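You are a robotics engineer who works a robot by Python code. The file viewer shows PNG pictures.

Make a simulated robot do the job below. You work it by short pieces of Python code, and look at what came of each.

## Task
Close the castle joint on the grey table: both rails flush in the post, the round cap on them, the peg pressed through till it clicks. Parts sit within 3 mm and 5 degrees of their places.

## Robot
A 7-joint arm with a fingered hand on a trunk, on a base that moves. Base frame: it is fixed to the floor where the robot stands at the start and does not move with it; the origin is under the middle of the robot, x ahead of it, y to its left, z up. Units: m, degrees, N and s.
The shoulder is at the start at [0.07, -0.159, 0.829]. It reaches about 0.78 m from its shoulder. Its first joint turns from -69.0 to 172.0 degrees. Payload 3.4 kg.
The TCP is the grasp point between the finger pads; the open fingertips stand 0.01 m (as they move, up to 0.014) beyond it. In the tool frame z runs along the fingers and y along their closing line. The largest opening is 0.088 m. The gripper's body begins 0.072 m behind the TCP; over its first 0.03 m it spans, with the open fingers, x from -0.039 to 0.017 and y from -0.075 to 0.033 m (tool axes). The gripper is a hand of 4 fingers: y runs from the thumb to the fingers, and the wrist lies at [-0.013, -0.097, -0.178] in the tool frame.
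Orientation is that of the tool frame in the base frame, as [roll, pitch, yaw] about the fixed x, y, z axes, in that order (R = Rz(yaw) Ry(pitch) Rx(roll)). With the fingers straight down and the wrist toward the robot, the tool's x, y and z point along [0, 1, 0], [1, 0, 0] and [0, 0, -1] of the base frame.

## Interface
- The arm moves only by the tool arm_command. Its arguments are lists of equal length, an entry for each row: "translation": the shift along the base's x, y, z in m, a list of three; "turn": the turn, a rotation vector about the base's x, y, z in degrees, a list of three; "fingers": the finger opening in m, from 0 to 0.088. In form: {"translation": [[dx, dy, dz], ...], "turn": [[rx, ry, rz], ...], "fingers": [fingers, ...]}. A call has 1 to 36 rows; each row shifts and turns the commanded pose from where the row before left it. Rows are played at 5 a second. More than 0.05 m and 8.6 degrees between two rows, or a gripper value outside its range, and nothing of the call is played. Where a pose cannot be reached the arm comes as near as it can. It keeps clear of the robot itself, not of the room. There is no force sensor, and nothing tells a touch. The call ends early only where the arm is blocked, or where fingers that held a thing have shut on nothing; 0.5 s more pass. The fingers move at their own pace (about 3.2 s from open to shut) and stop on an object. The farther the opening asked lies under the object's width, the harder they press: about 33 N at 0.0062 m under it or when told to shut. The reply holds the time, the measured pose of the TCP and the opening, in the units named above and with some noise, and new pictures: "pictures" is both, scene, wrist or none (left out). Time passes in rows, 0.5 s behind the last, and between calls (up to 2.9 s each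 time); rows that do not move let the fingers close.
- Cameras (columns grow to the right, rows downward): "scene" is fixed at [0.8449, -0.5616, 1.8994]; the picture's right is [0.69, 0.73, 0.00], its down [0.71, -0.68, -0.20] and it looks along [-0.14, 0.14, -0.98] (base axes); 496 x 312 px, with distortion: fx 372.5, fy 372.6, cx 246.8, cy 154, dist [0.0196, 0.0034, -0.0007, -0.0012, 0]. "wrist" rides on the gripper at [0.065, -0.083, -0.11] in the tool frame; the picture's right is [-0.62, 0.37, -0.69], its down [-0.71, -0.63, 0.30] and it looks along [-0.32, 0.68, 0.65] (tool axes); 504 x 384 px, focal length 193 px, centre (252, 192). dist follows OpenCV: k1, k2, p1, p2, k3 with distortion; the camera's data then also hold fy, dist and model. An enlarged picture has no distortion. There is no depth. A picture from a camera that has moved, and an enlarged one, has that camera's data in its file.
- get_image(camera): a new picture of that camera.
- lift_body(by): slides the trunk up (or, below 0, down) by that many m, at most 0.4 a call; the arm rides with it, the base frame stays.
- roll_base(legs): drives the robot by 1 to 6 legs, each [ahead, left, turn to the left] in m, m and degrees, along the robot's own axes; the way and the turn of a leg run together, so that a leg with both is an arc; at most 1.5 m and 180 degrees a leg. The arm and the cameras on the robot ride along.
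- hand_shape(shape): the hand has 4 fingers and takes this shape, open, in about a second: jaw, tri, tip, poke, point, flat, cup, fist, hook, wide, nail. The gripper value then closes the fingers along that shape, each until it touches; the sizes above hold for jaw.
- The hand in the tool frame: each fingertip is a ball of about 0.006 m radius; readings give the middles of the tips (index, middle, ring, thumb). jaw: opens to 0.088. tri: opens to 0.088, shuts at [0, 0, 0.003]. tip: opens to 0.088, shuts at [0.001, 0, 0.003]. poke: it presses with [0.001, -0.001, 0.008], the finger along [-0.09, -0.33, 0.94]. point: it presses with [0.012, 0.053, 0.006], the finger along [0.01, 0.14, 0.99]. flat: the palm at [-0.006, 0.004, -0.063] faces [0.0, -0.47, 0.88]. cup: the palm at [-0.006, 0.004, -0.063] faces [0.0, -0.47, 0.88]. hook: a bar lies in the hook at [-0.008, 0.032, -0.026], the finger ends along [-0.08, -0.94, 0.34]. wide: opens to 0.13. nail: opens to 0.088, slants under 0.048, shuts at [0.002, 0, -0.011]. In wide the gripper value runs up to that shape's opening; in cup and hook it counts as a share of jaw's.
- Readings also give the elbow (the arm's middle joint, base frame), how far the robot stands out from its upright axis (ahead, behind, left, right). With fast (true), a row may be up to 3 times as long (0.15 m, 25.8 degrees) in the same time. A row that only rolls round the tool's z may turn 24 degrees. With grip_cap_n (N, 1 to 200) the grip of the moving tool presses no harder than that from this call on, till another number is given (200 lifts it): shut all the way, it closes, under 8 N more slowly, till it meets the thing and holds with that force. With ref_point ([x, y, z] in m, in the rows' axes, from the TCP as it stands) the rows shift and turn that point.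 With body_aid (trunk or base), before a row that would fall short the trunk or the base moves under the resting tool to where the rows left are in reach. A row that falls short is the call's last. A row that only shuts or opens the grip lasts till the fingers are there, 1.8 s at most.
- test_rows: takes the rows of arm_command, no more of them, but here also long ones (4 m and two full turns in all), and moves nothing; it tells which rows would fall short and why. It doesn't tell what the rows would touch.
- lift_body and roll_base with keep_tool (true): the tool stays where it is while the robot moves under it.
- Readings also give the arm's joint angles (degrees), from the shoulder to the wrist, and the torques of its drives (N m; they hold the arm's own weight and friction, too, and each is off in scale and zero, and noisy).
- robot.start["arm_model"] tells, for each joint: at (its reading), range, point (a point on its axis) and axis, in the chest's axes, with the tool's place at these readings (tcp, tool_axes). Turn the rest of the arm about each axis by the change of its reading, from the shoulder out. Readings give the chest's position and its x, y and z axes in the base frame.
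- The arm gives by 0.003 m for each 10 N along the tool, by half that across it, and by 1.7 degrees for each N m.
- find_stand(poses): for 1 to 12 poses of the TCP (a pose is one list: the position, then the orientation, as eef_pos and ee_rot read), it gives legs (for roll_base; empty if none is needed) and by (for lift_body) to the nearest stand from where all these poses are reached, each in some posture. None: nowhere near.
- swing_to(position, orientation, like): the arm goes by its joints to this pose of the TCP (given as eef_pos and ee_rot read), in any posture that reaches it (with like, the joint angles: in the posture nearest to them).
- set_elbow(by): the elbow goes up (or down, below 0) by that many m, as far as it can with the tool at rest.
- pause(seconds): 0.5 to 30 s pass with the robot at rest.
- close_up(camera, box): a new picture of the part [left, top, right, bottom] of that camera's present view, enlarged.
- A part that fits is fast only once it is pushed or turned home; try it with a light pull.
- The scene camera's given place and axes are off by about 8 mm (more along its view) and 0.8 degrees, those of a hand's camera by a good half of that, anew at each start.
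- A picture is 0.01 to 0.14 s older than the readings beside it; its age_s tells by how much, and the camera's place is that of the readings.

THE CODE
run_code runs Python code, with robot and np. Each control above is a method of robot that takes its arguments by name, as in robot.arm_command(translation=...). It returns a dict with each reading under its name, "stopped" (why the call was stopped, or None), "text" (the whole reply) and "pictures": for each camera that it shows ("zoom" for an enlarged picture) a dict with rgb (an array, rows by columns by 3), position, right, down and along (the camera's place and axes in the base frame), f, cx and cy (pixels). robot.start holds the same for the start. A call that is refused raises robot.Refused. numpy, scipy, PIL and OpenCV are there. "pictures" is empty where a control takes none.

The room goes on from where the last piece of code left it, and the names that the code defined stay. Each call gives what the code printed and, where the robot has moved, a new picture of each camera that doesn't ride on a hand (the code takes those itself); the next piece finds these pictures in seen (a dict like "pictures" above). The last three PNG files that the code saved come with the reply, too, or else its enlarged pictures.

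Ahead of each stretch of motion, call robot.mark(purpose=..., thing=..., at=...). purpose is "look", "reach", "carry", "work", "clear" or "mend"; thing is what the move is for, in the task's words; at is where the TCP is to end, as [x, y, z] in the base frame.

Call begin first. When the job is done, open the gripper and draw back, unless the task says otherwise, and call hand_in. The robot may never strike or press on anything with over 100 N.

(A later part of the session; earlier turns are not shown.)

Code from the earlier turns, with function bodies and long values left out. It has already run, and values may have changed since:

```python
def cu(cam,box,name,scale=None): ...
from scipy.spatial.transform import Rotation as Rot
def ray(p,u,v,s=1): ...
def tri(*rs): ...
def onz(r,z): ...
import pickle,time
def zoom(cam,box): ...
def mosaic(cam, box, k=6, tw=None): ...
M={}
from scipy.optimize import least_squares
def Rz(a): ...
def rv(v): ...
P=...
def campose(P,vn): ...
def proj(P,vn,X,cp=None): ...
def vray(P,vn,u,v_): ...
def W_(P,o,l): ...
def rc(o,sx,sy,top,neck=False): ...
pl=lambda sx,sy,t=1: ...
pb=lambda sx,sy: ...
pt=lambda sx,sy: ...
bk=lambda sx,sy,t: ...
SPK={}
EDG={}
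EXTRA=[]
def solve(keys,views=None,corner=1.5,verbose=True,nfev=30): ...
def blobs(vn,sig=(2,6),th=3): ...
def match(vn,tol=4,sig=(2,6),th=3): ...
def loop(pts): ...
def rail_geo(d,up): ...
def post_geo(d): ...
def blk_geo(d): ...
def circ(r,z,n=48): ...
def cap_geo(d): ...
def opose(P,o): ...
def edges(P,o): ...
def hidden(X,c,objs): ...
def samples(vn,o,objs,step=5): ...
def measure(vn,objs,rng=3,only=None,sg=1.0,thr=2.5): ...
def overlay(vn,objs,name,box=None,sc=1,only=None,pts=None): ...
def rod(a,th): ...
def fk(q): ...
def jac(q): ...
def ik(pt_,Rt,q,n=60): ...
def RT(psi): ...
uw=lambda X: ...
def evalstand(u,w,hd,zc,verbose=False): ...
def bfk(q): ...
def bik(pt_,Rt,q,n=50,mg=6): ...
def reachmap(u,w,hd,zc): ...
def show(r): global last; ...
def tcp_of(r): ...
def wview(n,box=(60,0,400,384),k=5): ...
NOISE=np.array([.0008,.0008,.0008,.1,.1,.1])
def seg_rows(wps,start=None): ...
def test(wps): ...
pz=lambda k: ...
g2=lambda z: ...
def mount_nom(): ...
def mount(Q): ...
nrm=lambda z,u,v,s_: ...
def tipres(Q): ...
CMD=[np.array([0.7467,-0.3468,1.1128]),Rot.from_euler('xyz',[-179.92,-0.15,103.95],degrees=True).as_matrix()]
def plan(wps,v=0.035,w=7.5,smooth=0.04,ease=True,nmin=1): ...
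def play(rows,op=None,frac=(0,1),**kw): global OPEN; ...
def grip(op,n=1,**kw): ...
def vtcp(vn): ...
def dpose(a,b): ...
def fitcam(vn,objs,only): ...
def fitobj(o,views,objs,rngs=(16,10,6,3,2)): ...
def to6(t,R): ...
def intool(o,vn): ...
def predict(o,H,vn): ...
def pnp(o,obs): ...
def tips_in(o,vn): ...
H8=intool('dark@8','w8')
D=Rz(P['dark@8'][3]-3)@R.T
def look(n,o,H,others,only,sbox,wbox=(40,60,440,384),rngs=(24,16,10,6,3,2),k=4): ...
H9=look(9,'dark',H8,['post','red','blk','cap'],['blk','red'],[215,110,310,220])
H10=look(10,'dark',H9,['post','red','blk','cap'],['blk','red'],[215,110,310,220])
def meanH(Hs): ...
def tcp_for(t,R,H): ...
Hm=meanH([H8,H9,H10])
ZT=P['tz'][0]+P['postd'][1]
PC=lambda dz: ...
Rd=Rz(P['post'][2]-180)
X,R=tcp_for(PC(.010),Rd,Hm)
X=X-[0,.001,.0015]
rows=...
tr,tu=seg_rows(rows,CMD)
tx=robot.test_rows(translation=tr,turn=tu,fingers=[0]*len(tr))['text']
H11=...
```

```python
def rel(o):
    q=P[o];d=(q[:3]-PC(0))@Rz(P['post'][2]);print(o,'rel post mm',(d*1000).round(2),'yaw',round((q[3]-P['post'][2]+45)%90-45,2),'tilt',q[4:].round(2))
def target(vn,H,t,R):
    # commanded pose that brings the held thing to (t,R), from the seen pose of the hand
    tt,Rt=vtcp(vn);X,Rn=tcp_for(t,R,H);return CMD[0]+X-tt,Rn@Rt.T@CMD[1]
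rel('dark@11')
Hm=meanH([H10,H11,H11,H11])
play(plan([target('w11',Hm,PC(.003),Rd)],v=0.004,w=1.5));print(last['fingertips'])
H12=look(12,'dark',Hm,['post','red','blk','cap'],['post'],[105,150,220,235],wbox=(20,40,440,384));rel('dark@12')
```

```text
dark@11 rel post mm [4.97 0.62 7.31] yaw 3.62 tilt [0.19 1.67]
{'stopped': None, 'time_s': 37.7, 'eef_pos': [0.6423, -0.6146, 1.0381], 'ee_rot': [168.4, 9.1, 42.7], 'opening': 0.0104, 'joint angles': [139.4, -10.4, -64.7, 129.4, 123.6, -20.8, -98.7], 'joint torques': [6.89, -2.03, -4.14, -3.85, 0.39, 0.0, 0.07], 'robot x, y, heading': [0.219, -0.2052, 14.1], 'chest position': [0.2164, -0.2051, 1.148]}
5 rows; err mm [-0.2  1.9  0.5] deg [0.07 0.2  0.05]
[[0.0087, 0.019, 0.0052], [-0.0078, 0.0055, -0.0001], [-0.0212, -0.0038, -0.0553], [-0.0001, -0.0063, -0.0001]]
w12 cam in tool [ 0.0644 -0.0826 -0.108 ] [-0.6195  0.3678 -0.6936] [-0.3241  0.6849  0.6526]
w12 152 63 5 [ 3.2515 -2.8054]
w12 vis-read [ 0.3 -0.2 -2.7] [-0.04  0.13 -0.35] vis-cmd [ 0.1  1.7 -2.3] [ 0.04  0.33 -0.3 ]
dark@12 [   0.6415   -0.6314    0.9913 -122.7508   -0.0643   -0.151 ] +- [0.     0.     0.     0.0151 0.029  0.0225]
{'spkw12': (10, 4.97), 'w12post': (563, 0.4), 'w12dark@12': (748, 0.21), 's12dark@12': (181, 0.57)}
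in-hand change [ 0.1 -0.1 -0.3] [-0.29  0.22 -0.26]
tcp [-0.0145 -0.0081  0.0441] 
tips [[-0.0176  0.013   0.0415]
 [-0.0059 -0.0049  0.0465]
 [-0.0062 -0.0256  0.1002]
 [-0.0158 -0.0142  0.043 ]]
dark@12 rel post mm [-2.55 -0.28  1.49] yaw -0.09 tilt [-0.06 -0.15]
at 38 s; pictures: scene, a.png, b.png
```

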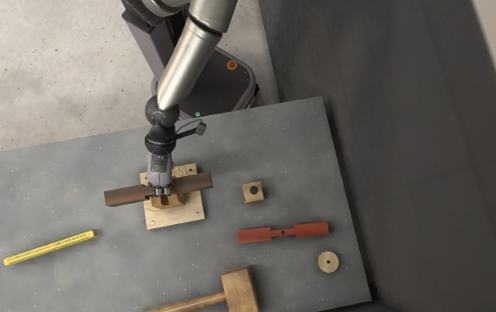

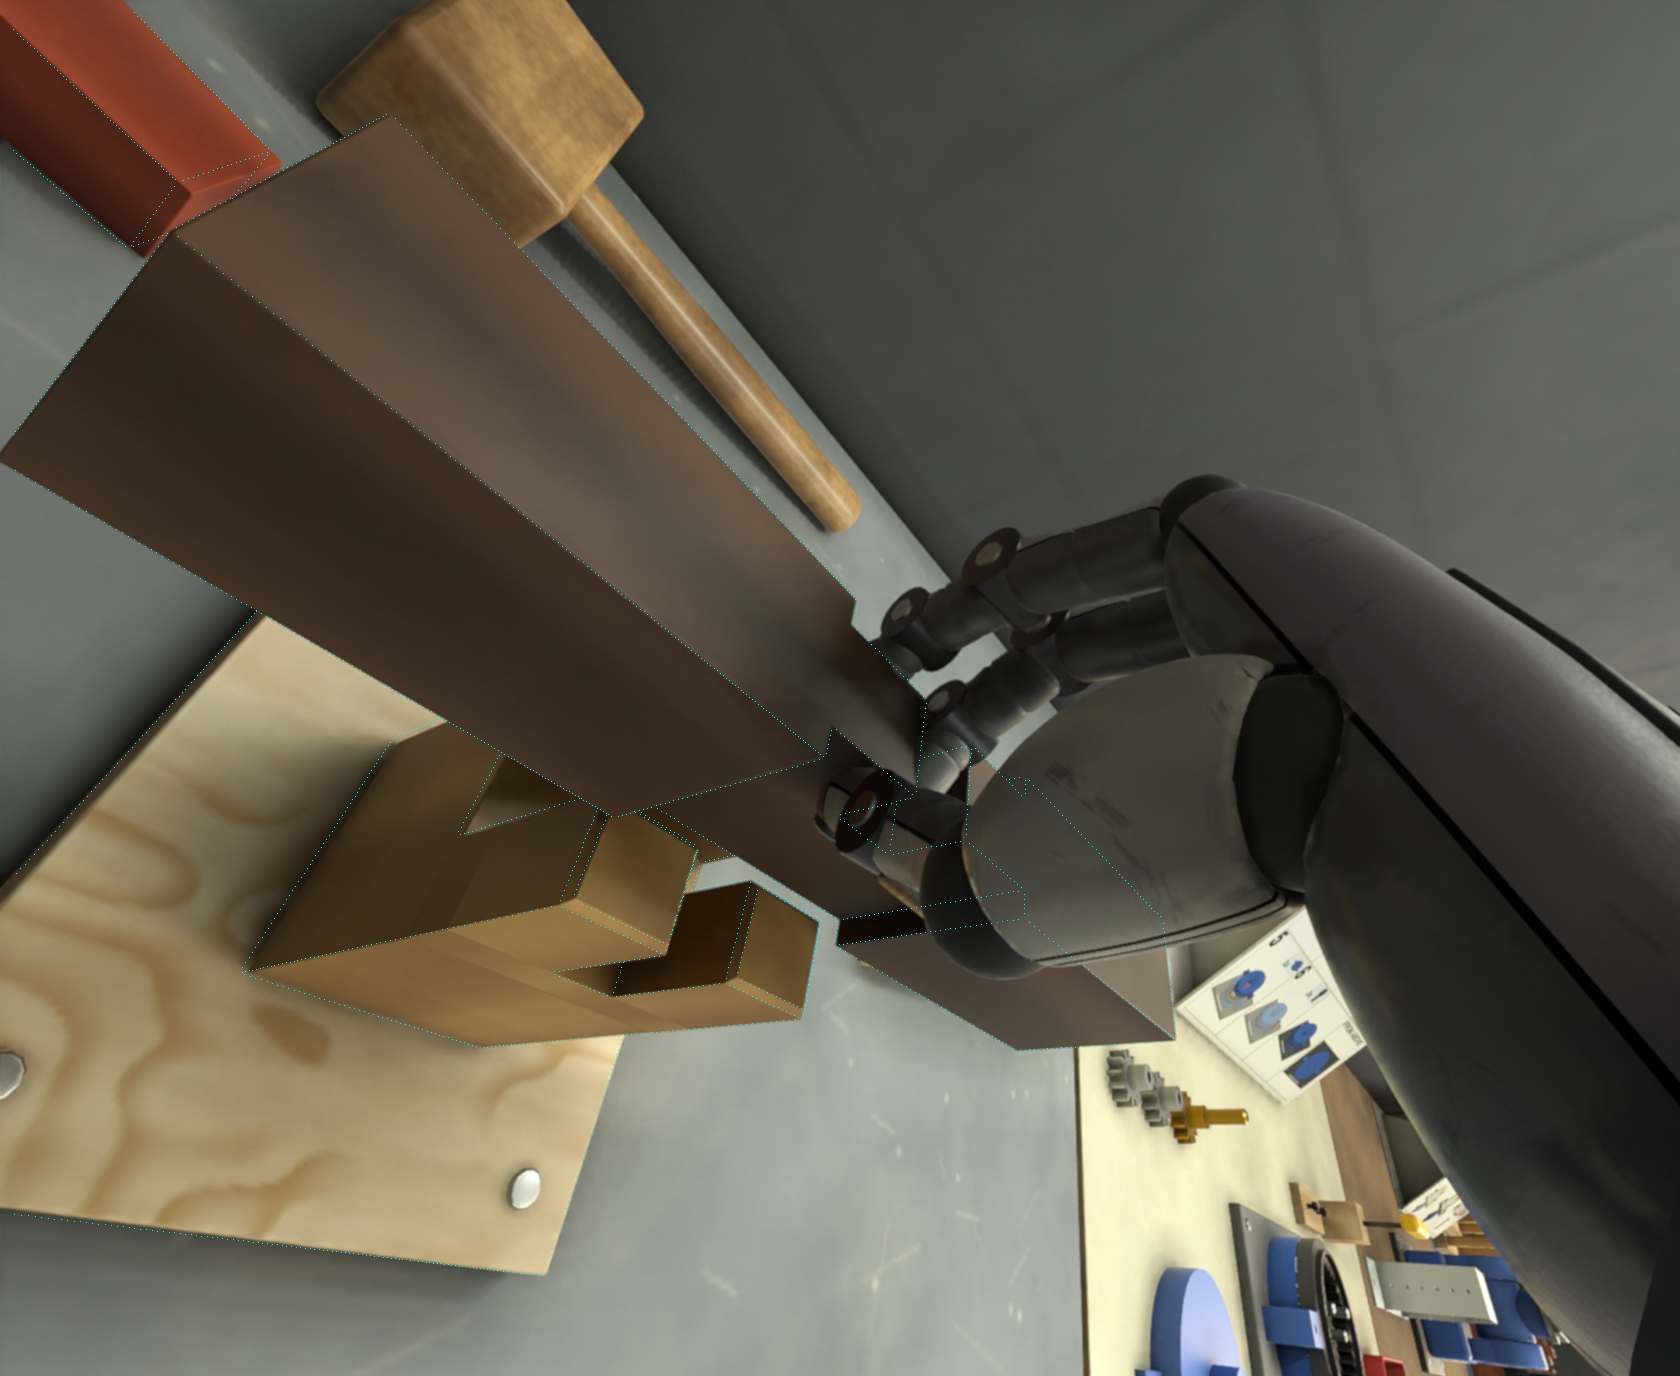

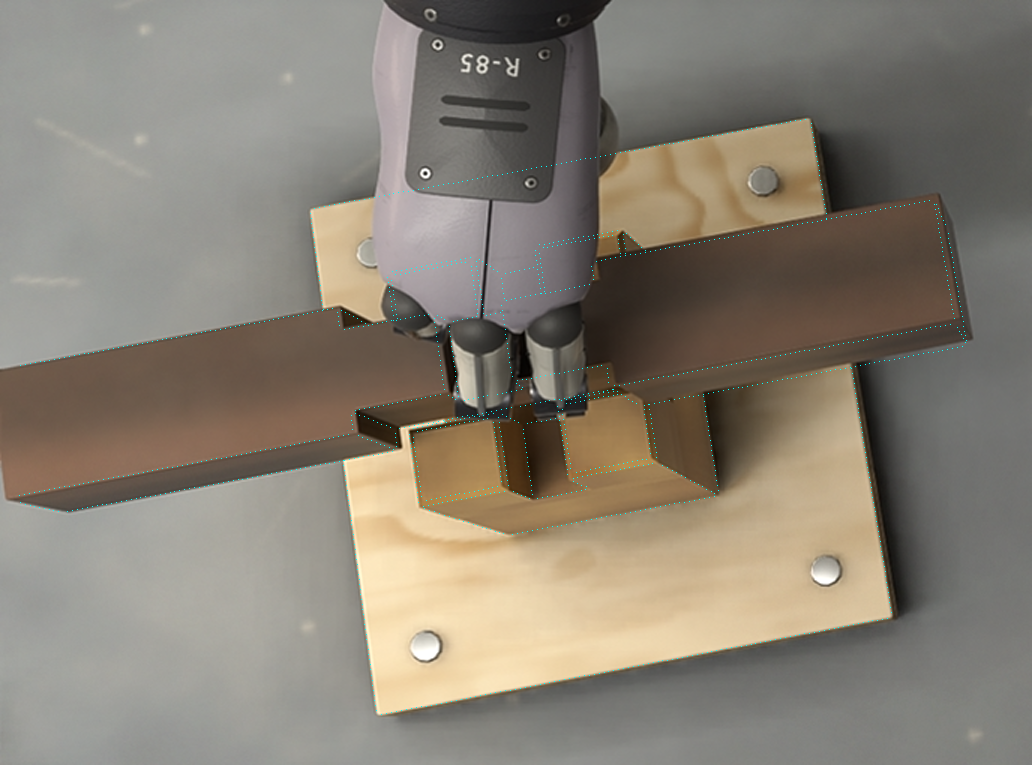

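```python
def set_from_tcp(vn,t,Rt):
    mo,mR=mount(P);v=M[vn];R=np.array([v['right'],v['down'],v['along']]).T;U,_,Vt=np.linalg.svd(R);R=U@Vt
    P['n_'+vn]=np.r_[R.T@(t+Rt@mo-v['position']),np.degrees(Rot.from_matrix(R.T@Rt@mR).as_rotvec())]-P['wrist']
def inl(vn,only):
    n=0
    for o in only:
        if (vn,o) in EDG:
            fn,idx,t,uv,nr,sg=EDG[(vn,o)];E=fn(P);X=E[idx,0]*(1-t[:,None])+E[idx,1]*t[:,None]
            n+=np.exp(-((proj(P,vn,X)-uv)*nr).sum(1)**2/2).sum()
    return n
def fitcam(vn,objs,only):
    SPK.pop(vn,None);best=[];t,Rt=M[vn]['tcp']
    for d in np.r_[np.zeros((1,3)),np.eye(3),-np.eye(3)]*.0015:
        set_from_tcp(vn,t+d,Rt)
        for rng in(6,3,2):
            measure(vn,objs,rng,only=only,sg=max(1.5,rng/2));solve(['n_'+vn],views=[vn],verbose=False,nfev=8)
        best.append((inl(vn,only),P['n_'+vn].copy()))
    best.sort(key=lambda a:-a[0]);P['n_'+vn]=best[0][1]
    try: match(vn,tol=3,sig=(3,9))
    except Exception: SPK.pop(vn,None)
    if vn in SPK and len(SPK[vn][0])<2: SPK.pop(vn)
    measure(vn,objs,2,only=only,sg=1.5);solve(['n_'+vn],views=[vn],verbose=False)
    print(vn,[int(b[0]) for b in best],'vis-read',*dpose(vtcp(vn),M[vn]['tcp']),'vis-cmd',*dpose(vtcp(vn),CMD))
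for n in(11,12):
    A=['post','red','blk','cap','dark@%d'%n];fitcam('w%d'%n,A,['post','red']);predict('dark@%d'%n,H11,'w%d'%n);fitobj('dark@%d'%n,['w%d'%n,'s%d'%n],A,(6,3,2));rel('dark@%d'%n)
# whole calibration again, with the TCP readings as well
def tcpres(Q):
    mo,mR=mount(Q);r=[]
    for vn in CAL:
        o,R=campose(Q,vn);Rt=R@mR.T;t,R0=M[vn]['tcp'];r+=[(o-Rt@mo-t)/.0006,np.degrees(Rot.from_matrix(Rt@R0.T).as_rotvec())/.08]
    return np.concatenate(r)
def recal(ws,ss,objs):
    global CAL
    CAL=ws;EXTRA.append(tcpres)
    try: solve(['scene','wrist','tz']+objs+['n_'+w for w in ws],views=ws+ss,nfev=8,verbose=False)
    finally: EXTRA.pop()
    for k in['scene','wrist','tz']+objs: print(k,P[k])
    for w in ws: print(w,*dpose(vtcp(w),M[w]['tcp']))
t0=time.time()
recal(['w0','w1','w2','w3','w7','w10','w11','w12'],['s0','s12'],['post','postd','dark','darkd','red','redd','cap','capd','blk','blkd','tab','dark@1','dark@6','dark@10','dark@11','dark@12'])
print(time.time()-t0)
ZT=P['tz'][0]+P['postd'][1];Rd=Rz(P['post'][2]-180)
fitobj('dark@12',['w12','s12'],A,(3,2));rel('dark@12');H12=intool('dark@12','w12')
overlay('w12',A,'a',(400,650,1000,1100),2);overlay('s12',A,'b',sc=1.5)
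```

```text
w11 152 59 7 [-0.1217  0.3422]
w11 [852, 852, 852, 852, 852, 852, 851] vis-read [1.5 1.6 0.3] [-0.05 -0.11 -0.08] vis-cmd [1.3 7.5 4.1] [ 1.55 -0.92  3.42]
dark@11 [   0.6448   -0.6246    0.9971 -119.0332    0.1744    1.6496] +- [0.     0.     0.     0.0125 0.0282 0.02  ]
{'spkw11': (14, 0.55), 'w11post': (839, 0.25), 'w11red': (141, 0.09), 'w11dark@11': (744, 0.23), 's11dark@11': (345, 0.49)}
dark@11 rel post mm [4.96 0.56 7.27] yaw 3.63 tilt [0.17 1.65]
w12 152 63 1 [ 2.3618 -0.0308]
w12 [532, 531, 531, 531, 531, 530, 522] vis-read [ 0.3 -0.2 -2.7] [ 0.02  0.17 -0.33] vis-cmd [ 0.1  1.7 -2.3] [ 0.1   0.37 -0.28]
dark@12 [   0.6415   -0.6314    0.9913 -122.7333   -0.1199   -0.1321] +- [0.     0.     0.     0.0152 0.029  0.0228]
{'w12post': (585, 0.43), 'w12red': (138, 0.41), 'w12dark@12': (748, 0.21), 's12dark@12': (182, 0.59)}
dark@12 rel post mm [-2.54 -0.25  1.48] yaw -0.07 tilt [-0.12 -0.13]
scene [-0.0011  0.0005 -0.0202  0.621   1.1885 -0.2316]
wrist [ 0.0041 -0.0022  0.0104  0.1418 -0.007  -0.0753]
tz [0.8506]
post [ 0.6417 -0.6298 57.2615]
postd [0.0329 0.1397 0.0112 0.0081 0.0504 0.0359 0.0796 0.0176 0.0014 0.0016]
dark [ 0.7877 -0.3076 -6.2822]
darkd [0.1245 0.0167 0.0493 0.0334 0.0107 0.0089 0.0179]
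red [ 0.9271 -0.4759 52.2106]
redd [0.1245 0.0168 0.0351 0.0333 0.0079 0.0118 0.0179]
cap [ 1.0707 -0.4391]
capd [0.0281 0.0137 0.0044]
blk [ 0.7926 -0.4599 57.0775]
blkd [0.0248 0.0493]
tab [ 0.7223 -0.1009 57.1982  0.5972]
dark@1 [  0.7704  -0.3969 -11.8422]
dark@6 [  0.7599  -0.388    0.8507 -12.3182  -0.2975  -0.0052]
dark@10 [ 0.7552 -0.3733  0.9036 -2.5124 -0.3075  1.6754]
dark@11 [   0.6438   -0.6251    0.998  -119.1023    0.1768    1.6683]
dark@12 [   0.6406   -0.6317    0.9922 -122.7772   -0.1972   -0.1823]
w0 [-0.5 -0.6 -0.1] [ 0.07  0.05 -0.01]
w1 [-0.2  0.2 -0.2] [-0.06 -0.01  0.07]
w2 [-0.1  0.6 -0.1] [0.05 0.03 0.04]
w3 [-0.9 -0.4  0.3] [0.06 0.06 0.12]
w7 [0.7 0.5 0.4] [0.07 0.06 0.08]
w10 [ 0.  -0.   0.5] [-0.04  0.06 -0.06]
w11 [0.8 0.6 0.8] [-0.08 -0.14  0.01]
w12 [-0.4 -0.9 -2. ] [-0.05  0.16 -0.21]
7.991624116897583
dark@12 [   0.6406   -0.6317    0.9922 -122.7696   -0.2011   -0.1698] +- [0.     0.     0.     0.0147 0.0287 0.0221]
{'w12post': (585, 0.42), 'w12red': (138, 0.4), 'w12dark@12': (743, 0.19), 's12dark@12': (220, 0.44)}
dark@12 rel post mm [-2.2  -0.07  1.89] yaw -0.03 tilt [-0.2  -0.17]
at 38 s; pictures: a.png, b.png
```

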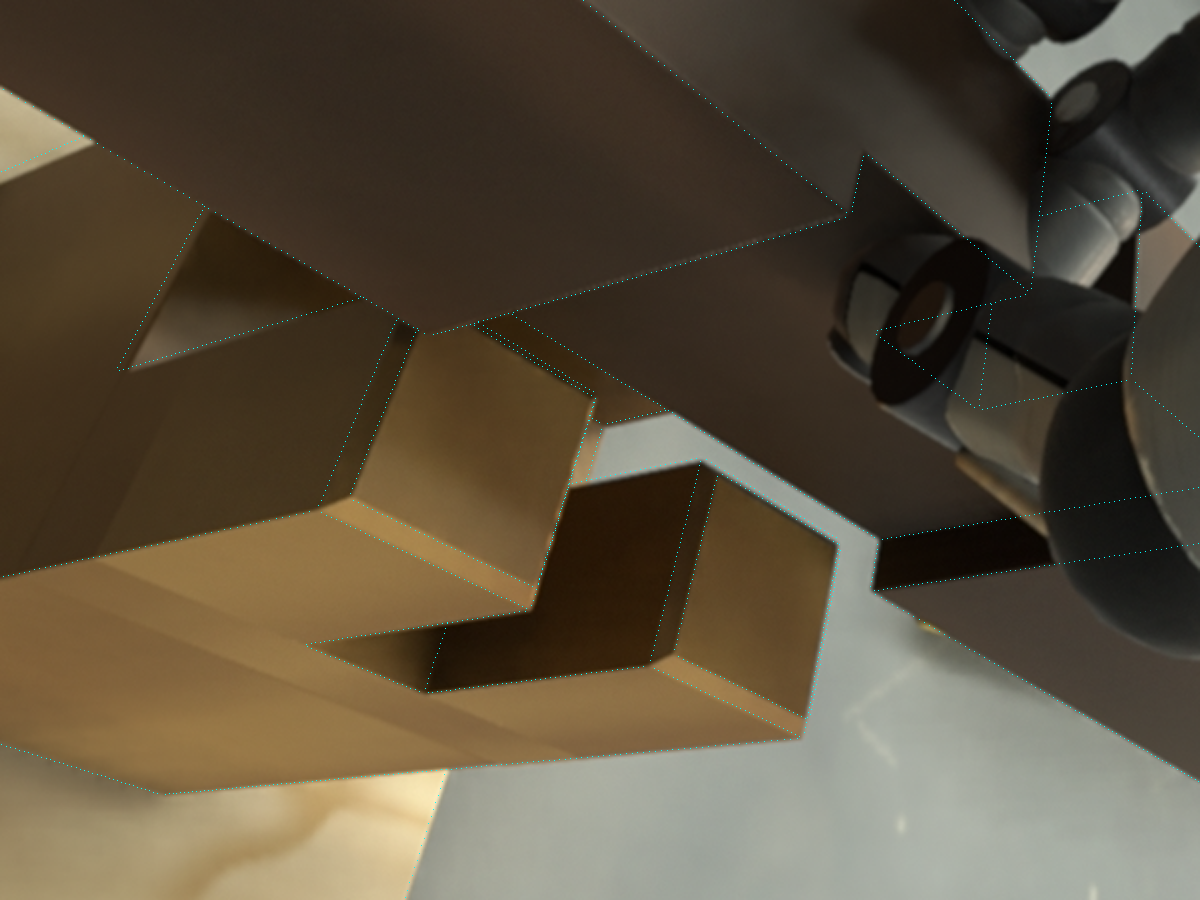

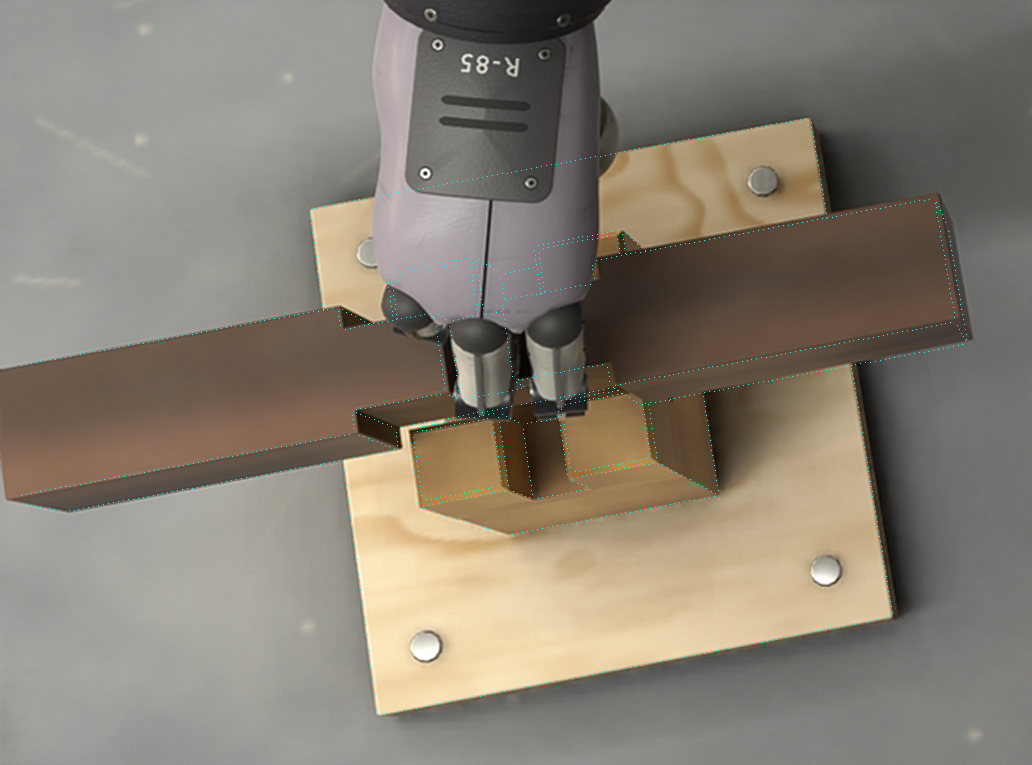

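```python
def fitcam(vn,objs,only):
    SPK.pop(vn,None);best=[];t,Rt=M[vn]['tcp']
    starts=[(np.zeros(3),r) for r in[(6,3,2),(12,8,5,3,2),(20,14,9,5,3,2)]]+[(d,(10,6,3,2)) for d in np.r_[np.eye(3),-np.eye(3)]*.003]
    for d,rngs in starts:
        set_from_tcp(vn,t+d,Rt)
        for rng in rngs:
            measure(vn,objs,rng,only=only,sg=max(1.5,rng*.7));solve(['n_'+vn],views=[vn],verbose=False,nfev=8)
        best.append((inl(vn,only),P['n_'+vn].copy()))
    best.sort(key=lambda a:-a[0]);P['n_'+vn]=best[0][1]
    try: match(vn,tol=3,sig=(3,9))
    except Exception: SPK.pop(vn,None)
    if vn in SPK and len(SPK[vn][0])<2: SPK.pop(vn)
    measure(vn,objs,2,only=only,sg=1.5);solve(['n_'+vn],views=[vn],verbose=False)
    print(vn,[int(b[0]) for b in best],'vis-read',*dpose(vtcp(vn),M[vn]['tcp']),'vis-cmd',*dpose(vtcp(vn),CMD))
H11=intool('dark@11','w11')
n=12;fitcam('w12',A,['post','red']);predict('dark@12',H11,'w12');fitobj('dark@12',['w12','s12'],A,(6,3,2));rel('dark@12')
overlay('w12',A,'a');overlay('s12',A,'b',sc=1.5)
```

```text
w12 152 63 1 [ 2.1095 -0.3777]
w12 [576, 576, 576, 575, 575, 575, 575, 574, 572] vis-read [-0.4 -0.9 -2. ] [-0.01  0.14 -0.19] vis-cmd [-0.6  1.  -1.6] [ 0.06  0.34 -0.14]
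dark@12 [   0.6406   -0.6316    0.9922 -122.7384   -0.1906   -0.1154] +- [0.     0.     0.     0.0146 0.0287 0.0221]
{'w12post': (598, 0.38), 'w12red': (140, 0.36), 'w12dark@12': (750, 0.22), 's12dark@12': (253, 0.54)}
dark@12 rel post mm [-2.17 -0.05  1.9 ] yaw 0.0 tilt [-0.19 -0.12]
at 38 s; pictures: a.png, b.png
```

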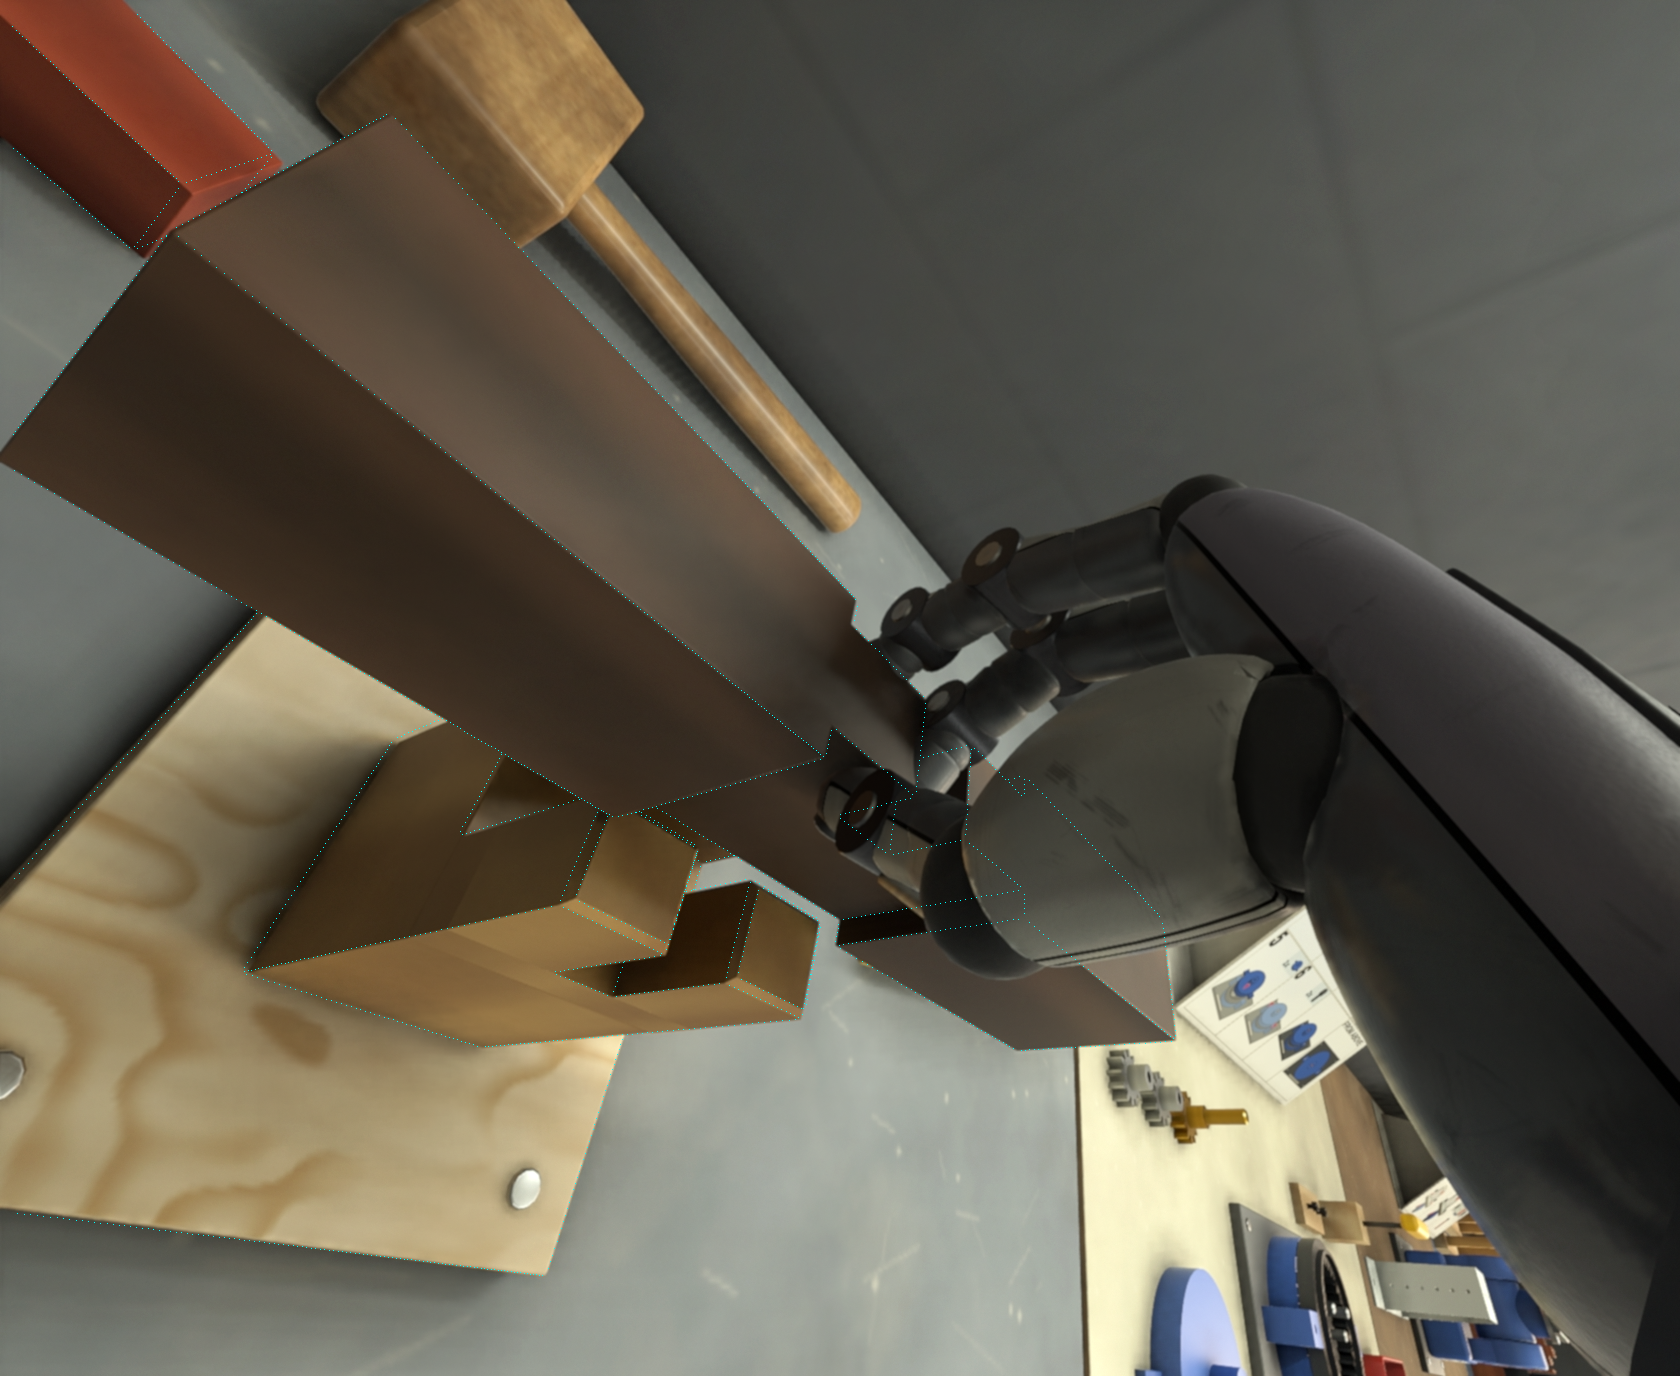

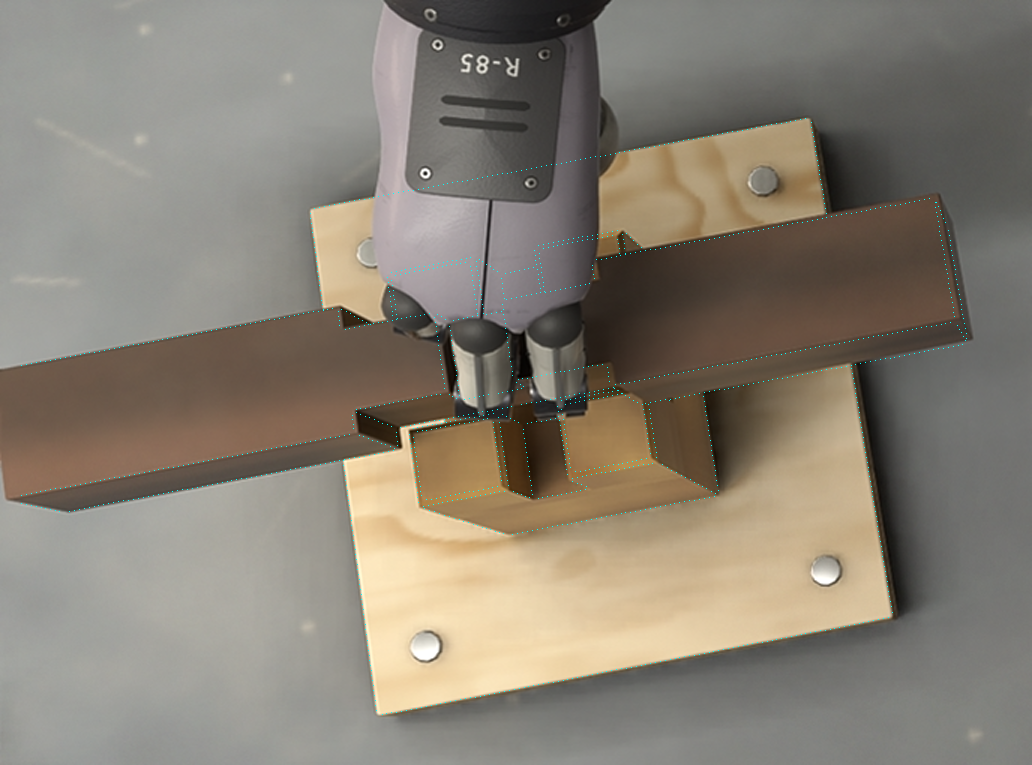

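```python
def campnp(vn,obs,objs,only):
    def res(x):
        Q=dict(P);Q['n_'+vn]=x;return np.concatenate([proj(Q,vn,f(P))[0]-(u,v) for f,u,v in obs]+[x/NOISE/3])
    r=least_squares(res,P['n_'+vn].copy(),x_scale='jac');P['n_'+vn]=r.x;print(r.fun.round(1),dpose(vtcp(vn),M[vn]['tcp']))
    try: match(vn,tol=3,sig=(3,9))
    except Exception: SPK.pop(vn,None)
    for _ in range(2): measure(vn,objs,2,only=only,sg=1.5);solve(['n_'+vn],views=[vn],verbose=False)
    print(inl(vn,only),dpose(vtcp(vn),M[vn]['tcp']))
campnp('w12',[(pl(-1,1),545,1276),(pb(1,1),250,971),(pb(-1,1),484,1047),(rc('red',-1,1,1),191,193),(rc('red',-1,-1,1),283,161),(rc('red',-1,1,0),144,257),(pt(-1,1),801,1019),(pt(1,1),560,905)],A,['post','red'])
predict('dark@12',H11,'w12');fitobj('dark@12',['w12','s12'],A,(6,3,2));rel('dark@12')
overlay('w12',A,'a');overlay('s12',A,'b',sc=1.5)
```

```text
[ 2.2 -1.  -2.8  0.3 -0.   0.   1.5 -0.4  0.4  0.5 -1.   0.2 -0.4  0.3  0.3 -0.   0.  -0.1 -0.7 -0.4 -0.5 -0.3] (array([-0.1,  0.5, -0.9]), array([0.09, 0.11, 0.11]))
w12 152 63 8 [-1.4959  0.9817]
648.3960513342711 (array([-0.5, -1. , -2.1]), array([ 0.45, -0.08,  0.08]))
dark@12 [   0.6407   -0.6314    0.9922 -122.5305   -0.1673    0.3303] +- [0.     0.     0.     0.0144 0.0283 0.0226]
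{'spkw12': (16, 3.52), 'w12post': (673, 0.36), 'w12red': (165, 0.18), 'w12dark@12': (750, 0.29), 's12dark@12': (295, 0.58)}
dark@12 rel post mm [-1.94  0.06  1.82] yaw 0.21 tilt [-0.17  0.33]
at 38 s; pictures: a.png, b.png
```

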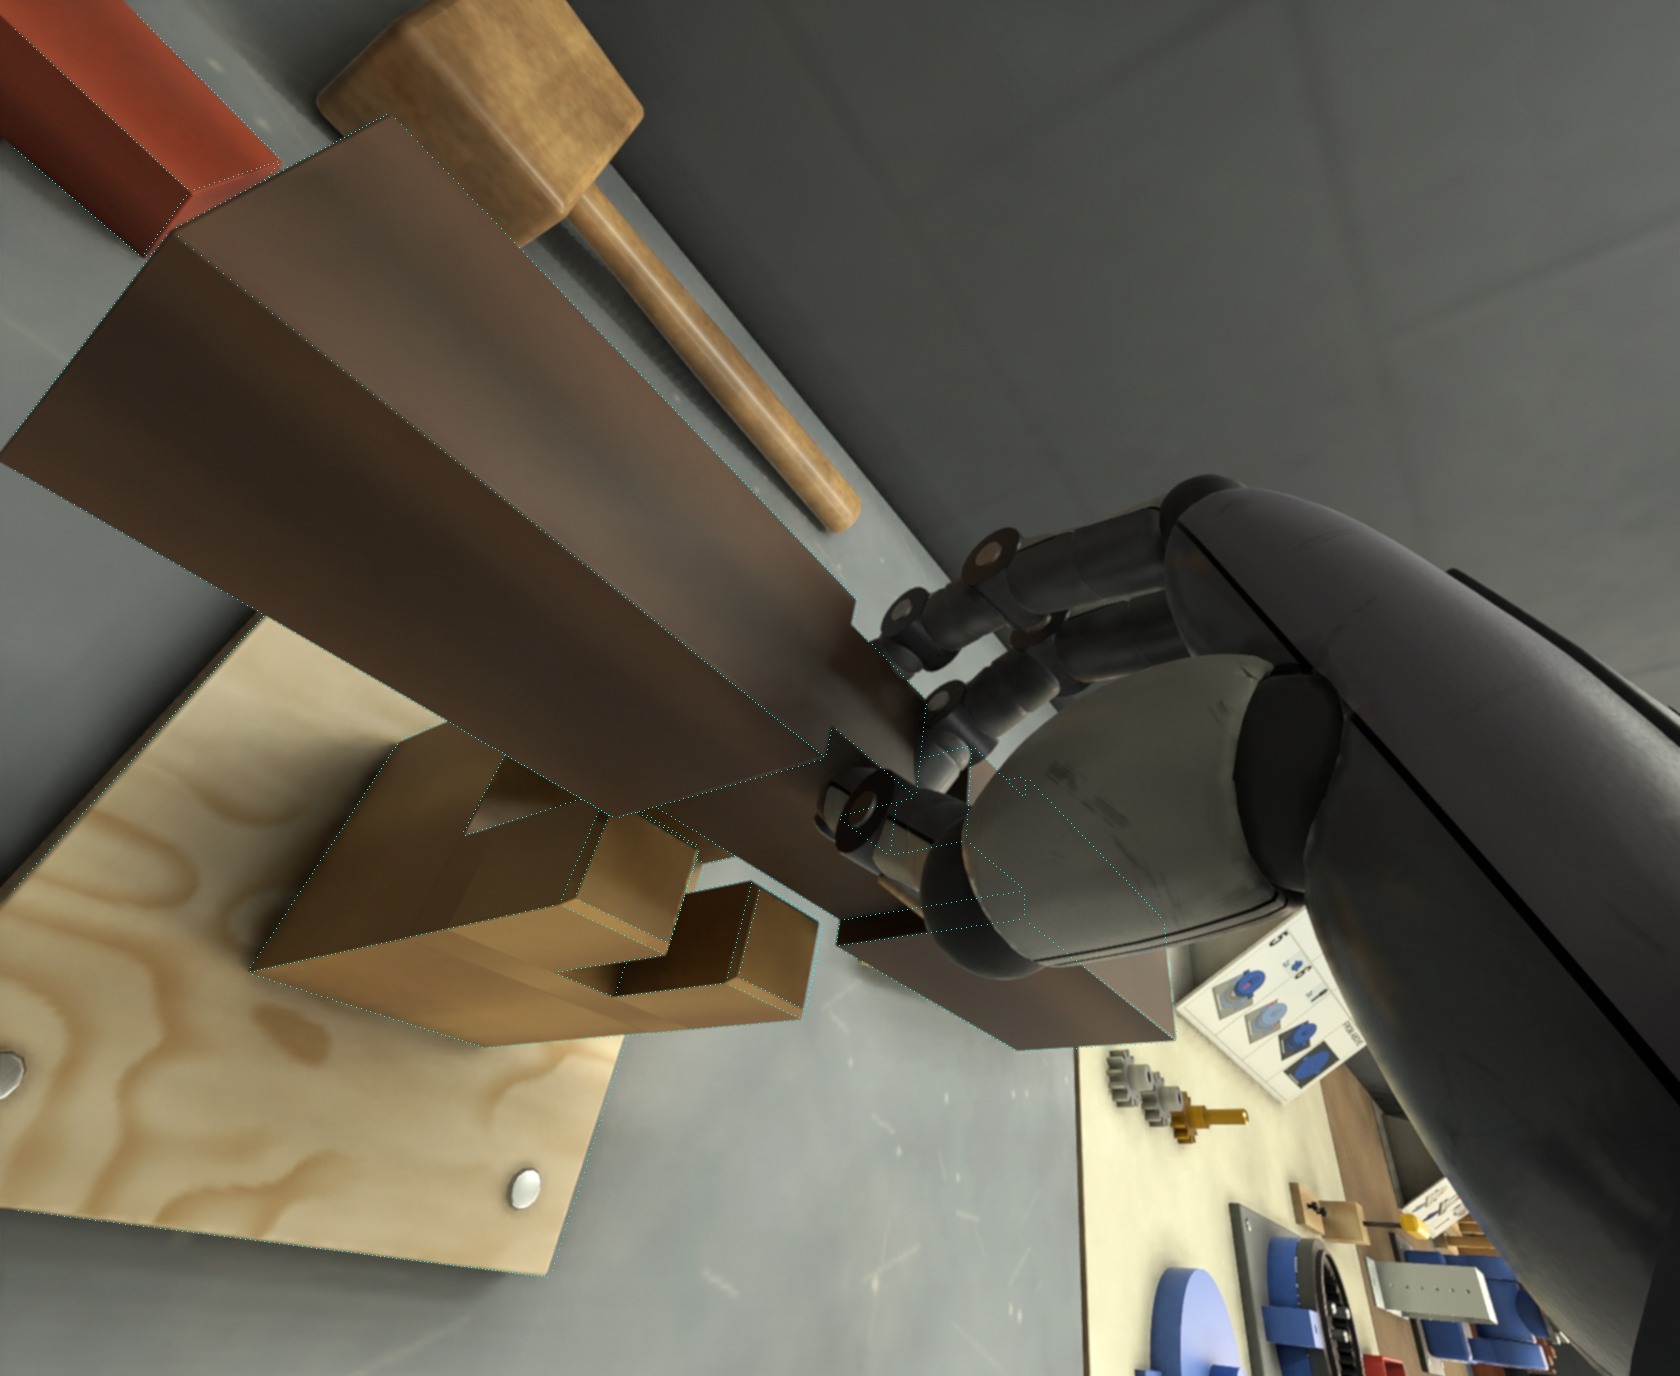

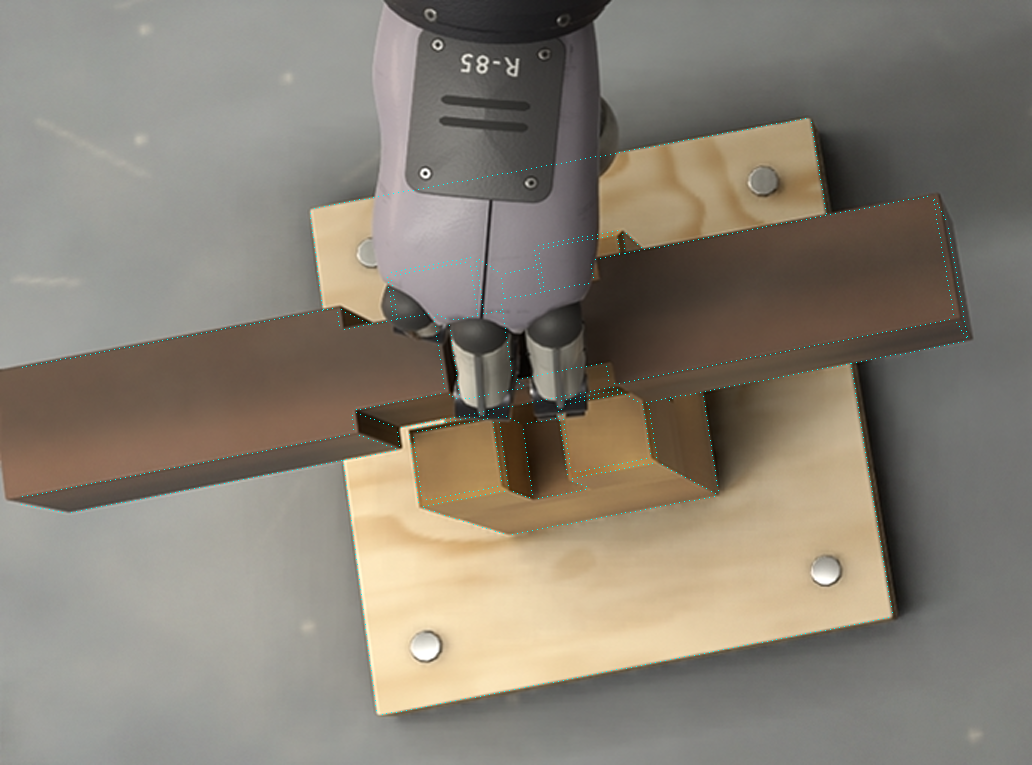

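```python
_fitcam=fitcam
def fitcam(vn,objs,only):
    for k in [k for k in EDG if k[0]==vn]: EDG.pop(k)
    _fitcam(vn,objs,only)
for n in(11,12):
    A=['post','red','blk','cap','dark@%d'%n];fitcam('w%d'%n,A,['post','red']);predict('dark@%d'%n,H11,'w%d'%n);fitobj('dark@%d'%n,['w%d'%n,'s%d'%n],A,(6,3,2));rel('dark@%d'%n)
recal(['w0','w1','w2','w3','w7','w10','w11','w12'],['s0','s12'],['post','postd','dark','darkd','red','redd','cap','capd','blk','blkd','tab','dark@1','dark@6','dark@10','dark@11','dark@12'])
ZT=P['tz'][0]+P['postd'][1];Rd=Rz(P['post'][2]-180)
fitobj('dark@12',['w12','s12'],A,(3,2));rel('dark@12');H12=intool('dark@12','w12')
overlay('w12',A,'a',(400,650,1000,1100),2);overlay('s12',A,'b',sc=1.5)
```

```text
w11 152 59 7 [-0.1599 -0.6926]
w11 [892, 891, 889, 888, 885, 883, 883, 878, 313] vis-read [0.8 0.6 0.8] [-0.09 -0.14  0.01] vis-cmd [0.6 6.5 4.7] [ 1.52 -0.95  3.5 ]
dark@11 [   0.6439   -0.6252    0.9978 -119.1272    0.0568    1.6164] +- [0.     0.     0.     0.013  0.0291 0.0211]
{'spkw11': (14, 0.41), 'w11post': (834, 0.21), 'w11red': (141, 0.07), 'w11dark@11': (738, 0.29), 's11dark@11': (349, 0.58)}
dark@11 rel post mm [5.06 0.69 7.48] yaw 3.61 tilt [0.06 1.62]
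w12 152 63 8 [-0.6677 -0.6427]
w12 [845, 845, 845, 845, 844, 844, 844, 626, 315] vis-read [-0.2  0.6 -0.5] [0.02 0.02 0.19] vis-cmd [-0.4  2.5  0. ] [0.1  0.22 0.24]
dark@12 [   0.6411   -0.6302    0.9935 -122.4117   -0.2367   -0.0851] +- [0.     0.     0.     0.0134 0.0285 0.0216]
{'spkw12': (16, 0.91), 'w12post': (793, 0.28), 'w12red': (172, 0.13), 'w12dark@12': (731, 0.22), 's12dark@12': (313, 0.55)}
dark@12 rel post mm [-0.67  0.31  3.2 ] yaw 0.33 tilt [-0.24 -0.09]
scene [-0.0022  0.0001 -0.0206  0.5941  1.2388 -0.1996]
wrist [ 0.0042 -0.0021  0.0101  0.1598 -0.034  -0.0485]
tz [0.8505]
post [ 0.6415 -0.6301 57.1857]
postd [0.0328 0.1397 0.0112 0.0082 0.0503 0.036  0.0796 0.0175 0.0014 0.0016]
dark [ 0.7878 -0.3078 -6.3171]
darkd [0.1246 0.0167 0.0494 0.0334 0.0107 0.0089 0.018 ]
red [ 0.9272 -0.4763 52.1825]
redd [0.1246 0.0168 0.0352 0.0333 0.0079 0.0118 0.0179]
cap [ 1.0708 -0.4395]
capd [0.0281 0.0137 0.0044]
blk [ 0.7926 -0.4602 57.0566]
blkd [0.0248 0.0494]
tab [ 0.7225 -0.1009 57.167   0.5976]
dark@1 [  0.7705  -0.3972 -11.8777]
dark@6 [  0.76    -0.3882   0.8504 -12.3571  -0.2933  -0.0101]
dark@10 [ 0.7553 -0.3735  0.9034 -2.5532 -0.317   1.6732]
dark@11 [   0.6436   -0.6257    0.9976 -119.1691    0.1549    1.6901]
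dark@12 [   0.6409   -0.6307    0.9933 -122.4939   -0.1794   -0.0291]
w0 [-0.5 -0.7 -0.3] [ 0.05  0.04 -0.04]
w1 [-0.1 -0.  -0.2] [-0.08 -0.02  0.03]
w2 [ 0.   0.6 -0.3] [0.03 0.01 0.  ]
w3 [-1.  -0.5  0.2] [0.04 0.03 0.08]
w7 [0.8 0.5 0.2] [0.06 0.02 0.04]
w10 [ 0.  -0.1  0.4] [-0.05  0.03 -0.1 ]
w11 [0.7 0.  0.5] [-0.08 -0.12 -0.06]
w12 [-0.3 -0.  -0.8] [0.05 0.05 0.1 ]
dark@12 [   0.6409   -0.6307    0.9933 -122.4911   -0.1662   -0.0346] +- [0.     0.     0.     0.0125 0.0273 0.0203]
{'spkw12': (16, 1.1), 'w12post': (793, 0.26), 'w12red': (172, 0.1), 'w12dark@12': (744, 0.18), 's12dark@12': (320, 0.32)}
dark@12 rel post mm [-0.9  0.2  3.1] yaw 0.32 tilt [-0.17 -0.03]
at 38 s; pictures: a.png, b.png
```

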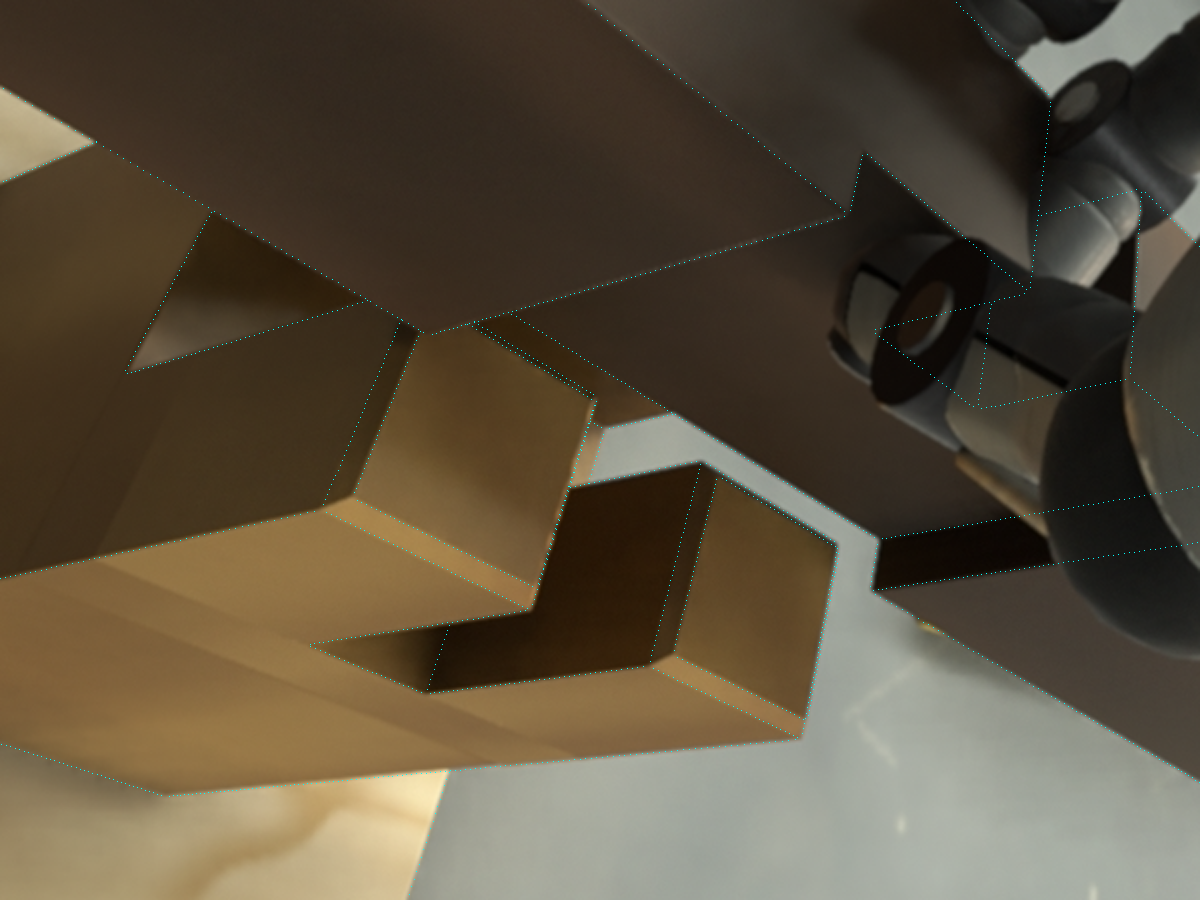

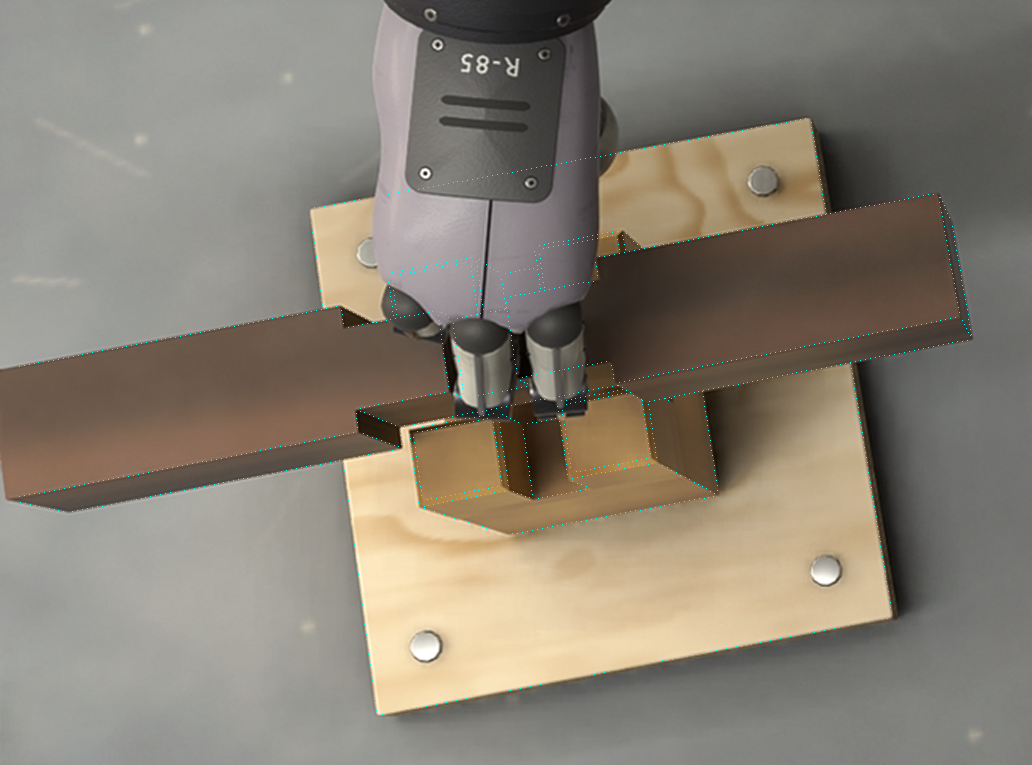

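```python
a=target('w12',H12,PC(.0012),Rd);b=target('w12',H12,PC(-.012),Rd)
play([a]+[(a[0]+(b[0]-a[0])*f,b[1]) for f in(.15,.33,.55,.8,1)]);print(last['fingertips'])
H13=look(13,'dark',H12,['post','red','blk','cap'],['post','red'],[100,150,220,235],wbox=(20,40,440,384));rel('dark@13')
```

```text
{'stopped': None, 'time_s': 39.3, 'eef_pos': [0.6426, -0.6131, 1.0216], 'ee_rot': [168.0, 8.9, 42.2], 'opening': 0.0104, 'joint angles': [134.2, -11.2, -65.1, 130.3, 129.3, -24.1, -99.8], 'joint torques': [7.01, -2.65, -4.16, -2.24, 0.32, 0.01, 0.02], 'robot x, y, heading': [0.219, -0.2052, 14.1], 'chest position': [0.2167, -0.2052, 1.148]}
6 rows; err mm [-0.5  2.7 -0.9] deg [-0.02 -0.06 -0.07]
[[0.0087, 0.019, 0.0052], [-0.0078, 0.0055, -0.0001], [-0.0212, -0.0038, -0.0553], [-0.0001, -0.0063, -0.0001]]
w13 cam in tool [ 0.0653 -0.0825 -0.1098] [-0.6176  0.3686 -0.6947] [-0.3264  0.6835  0.6528]
w13 152 54 6 [-1.0403 -0.3464]
w13 [840, 839, 839, 839, 839, 839, 839, 839, 441] vis-read [-0.2  0.1  0.5] [-0.04  0.15  0.09] vis-cmd [-0.7  2.8 -0.4] [-0.06  0.09  0.02]
dark@13 [   0.6415   -0.6299    0.9784 -122.7935    0.8007   -0.679 ] +- [0.     0.     0.     0.0131 0.028  0.0205]
{'spkw13': (12, 1.28), 'w13post': (774, 0.25), 'w13red': (172, 0.08), 'w13dark@13': (696, 0.17), 's13dark@13': (332, 0.35)}
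in-hand change [-0.3  0.6 -0. ] [-0.72 -0.43 -0.12]
tcp [-0.0142 -0.0078  0.044 ] 
tips [[-0.0173  0.0133  0.0413]
 [-0.0055 -0.0045  0.0463]
 [-0.0053 -0.0249  0.1002]
 [-0.0155 -0.0139  0.043 ]]
dark@13 rel post mm [  0.13   0.06 -11.78] yaw 0.02 tilt [ 0.8  -0.68]
at 39 s; pictures: scene, a.png, b.png
```

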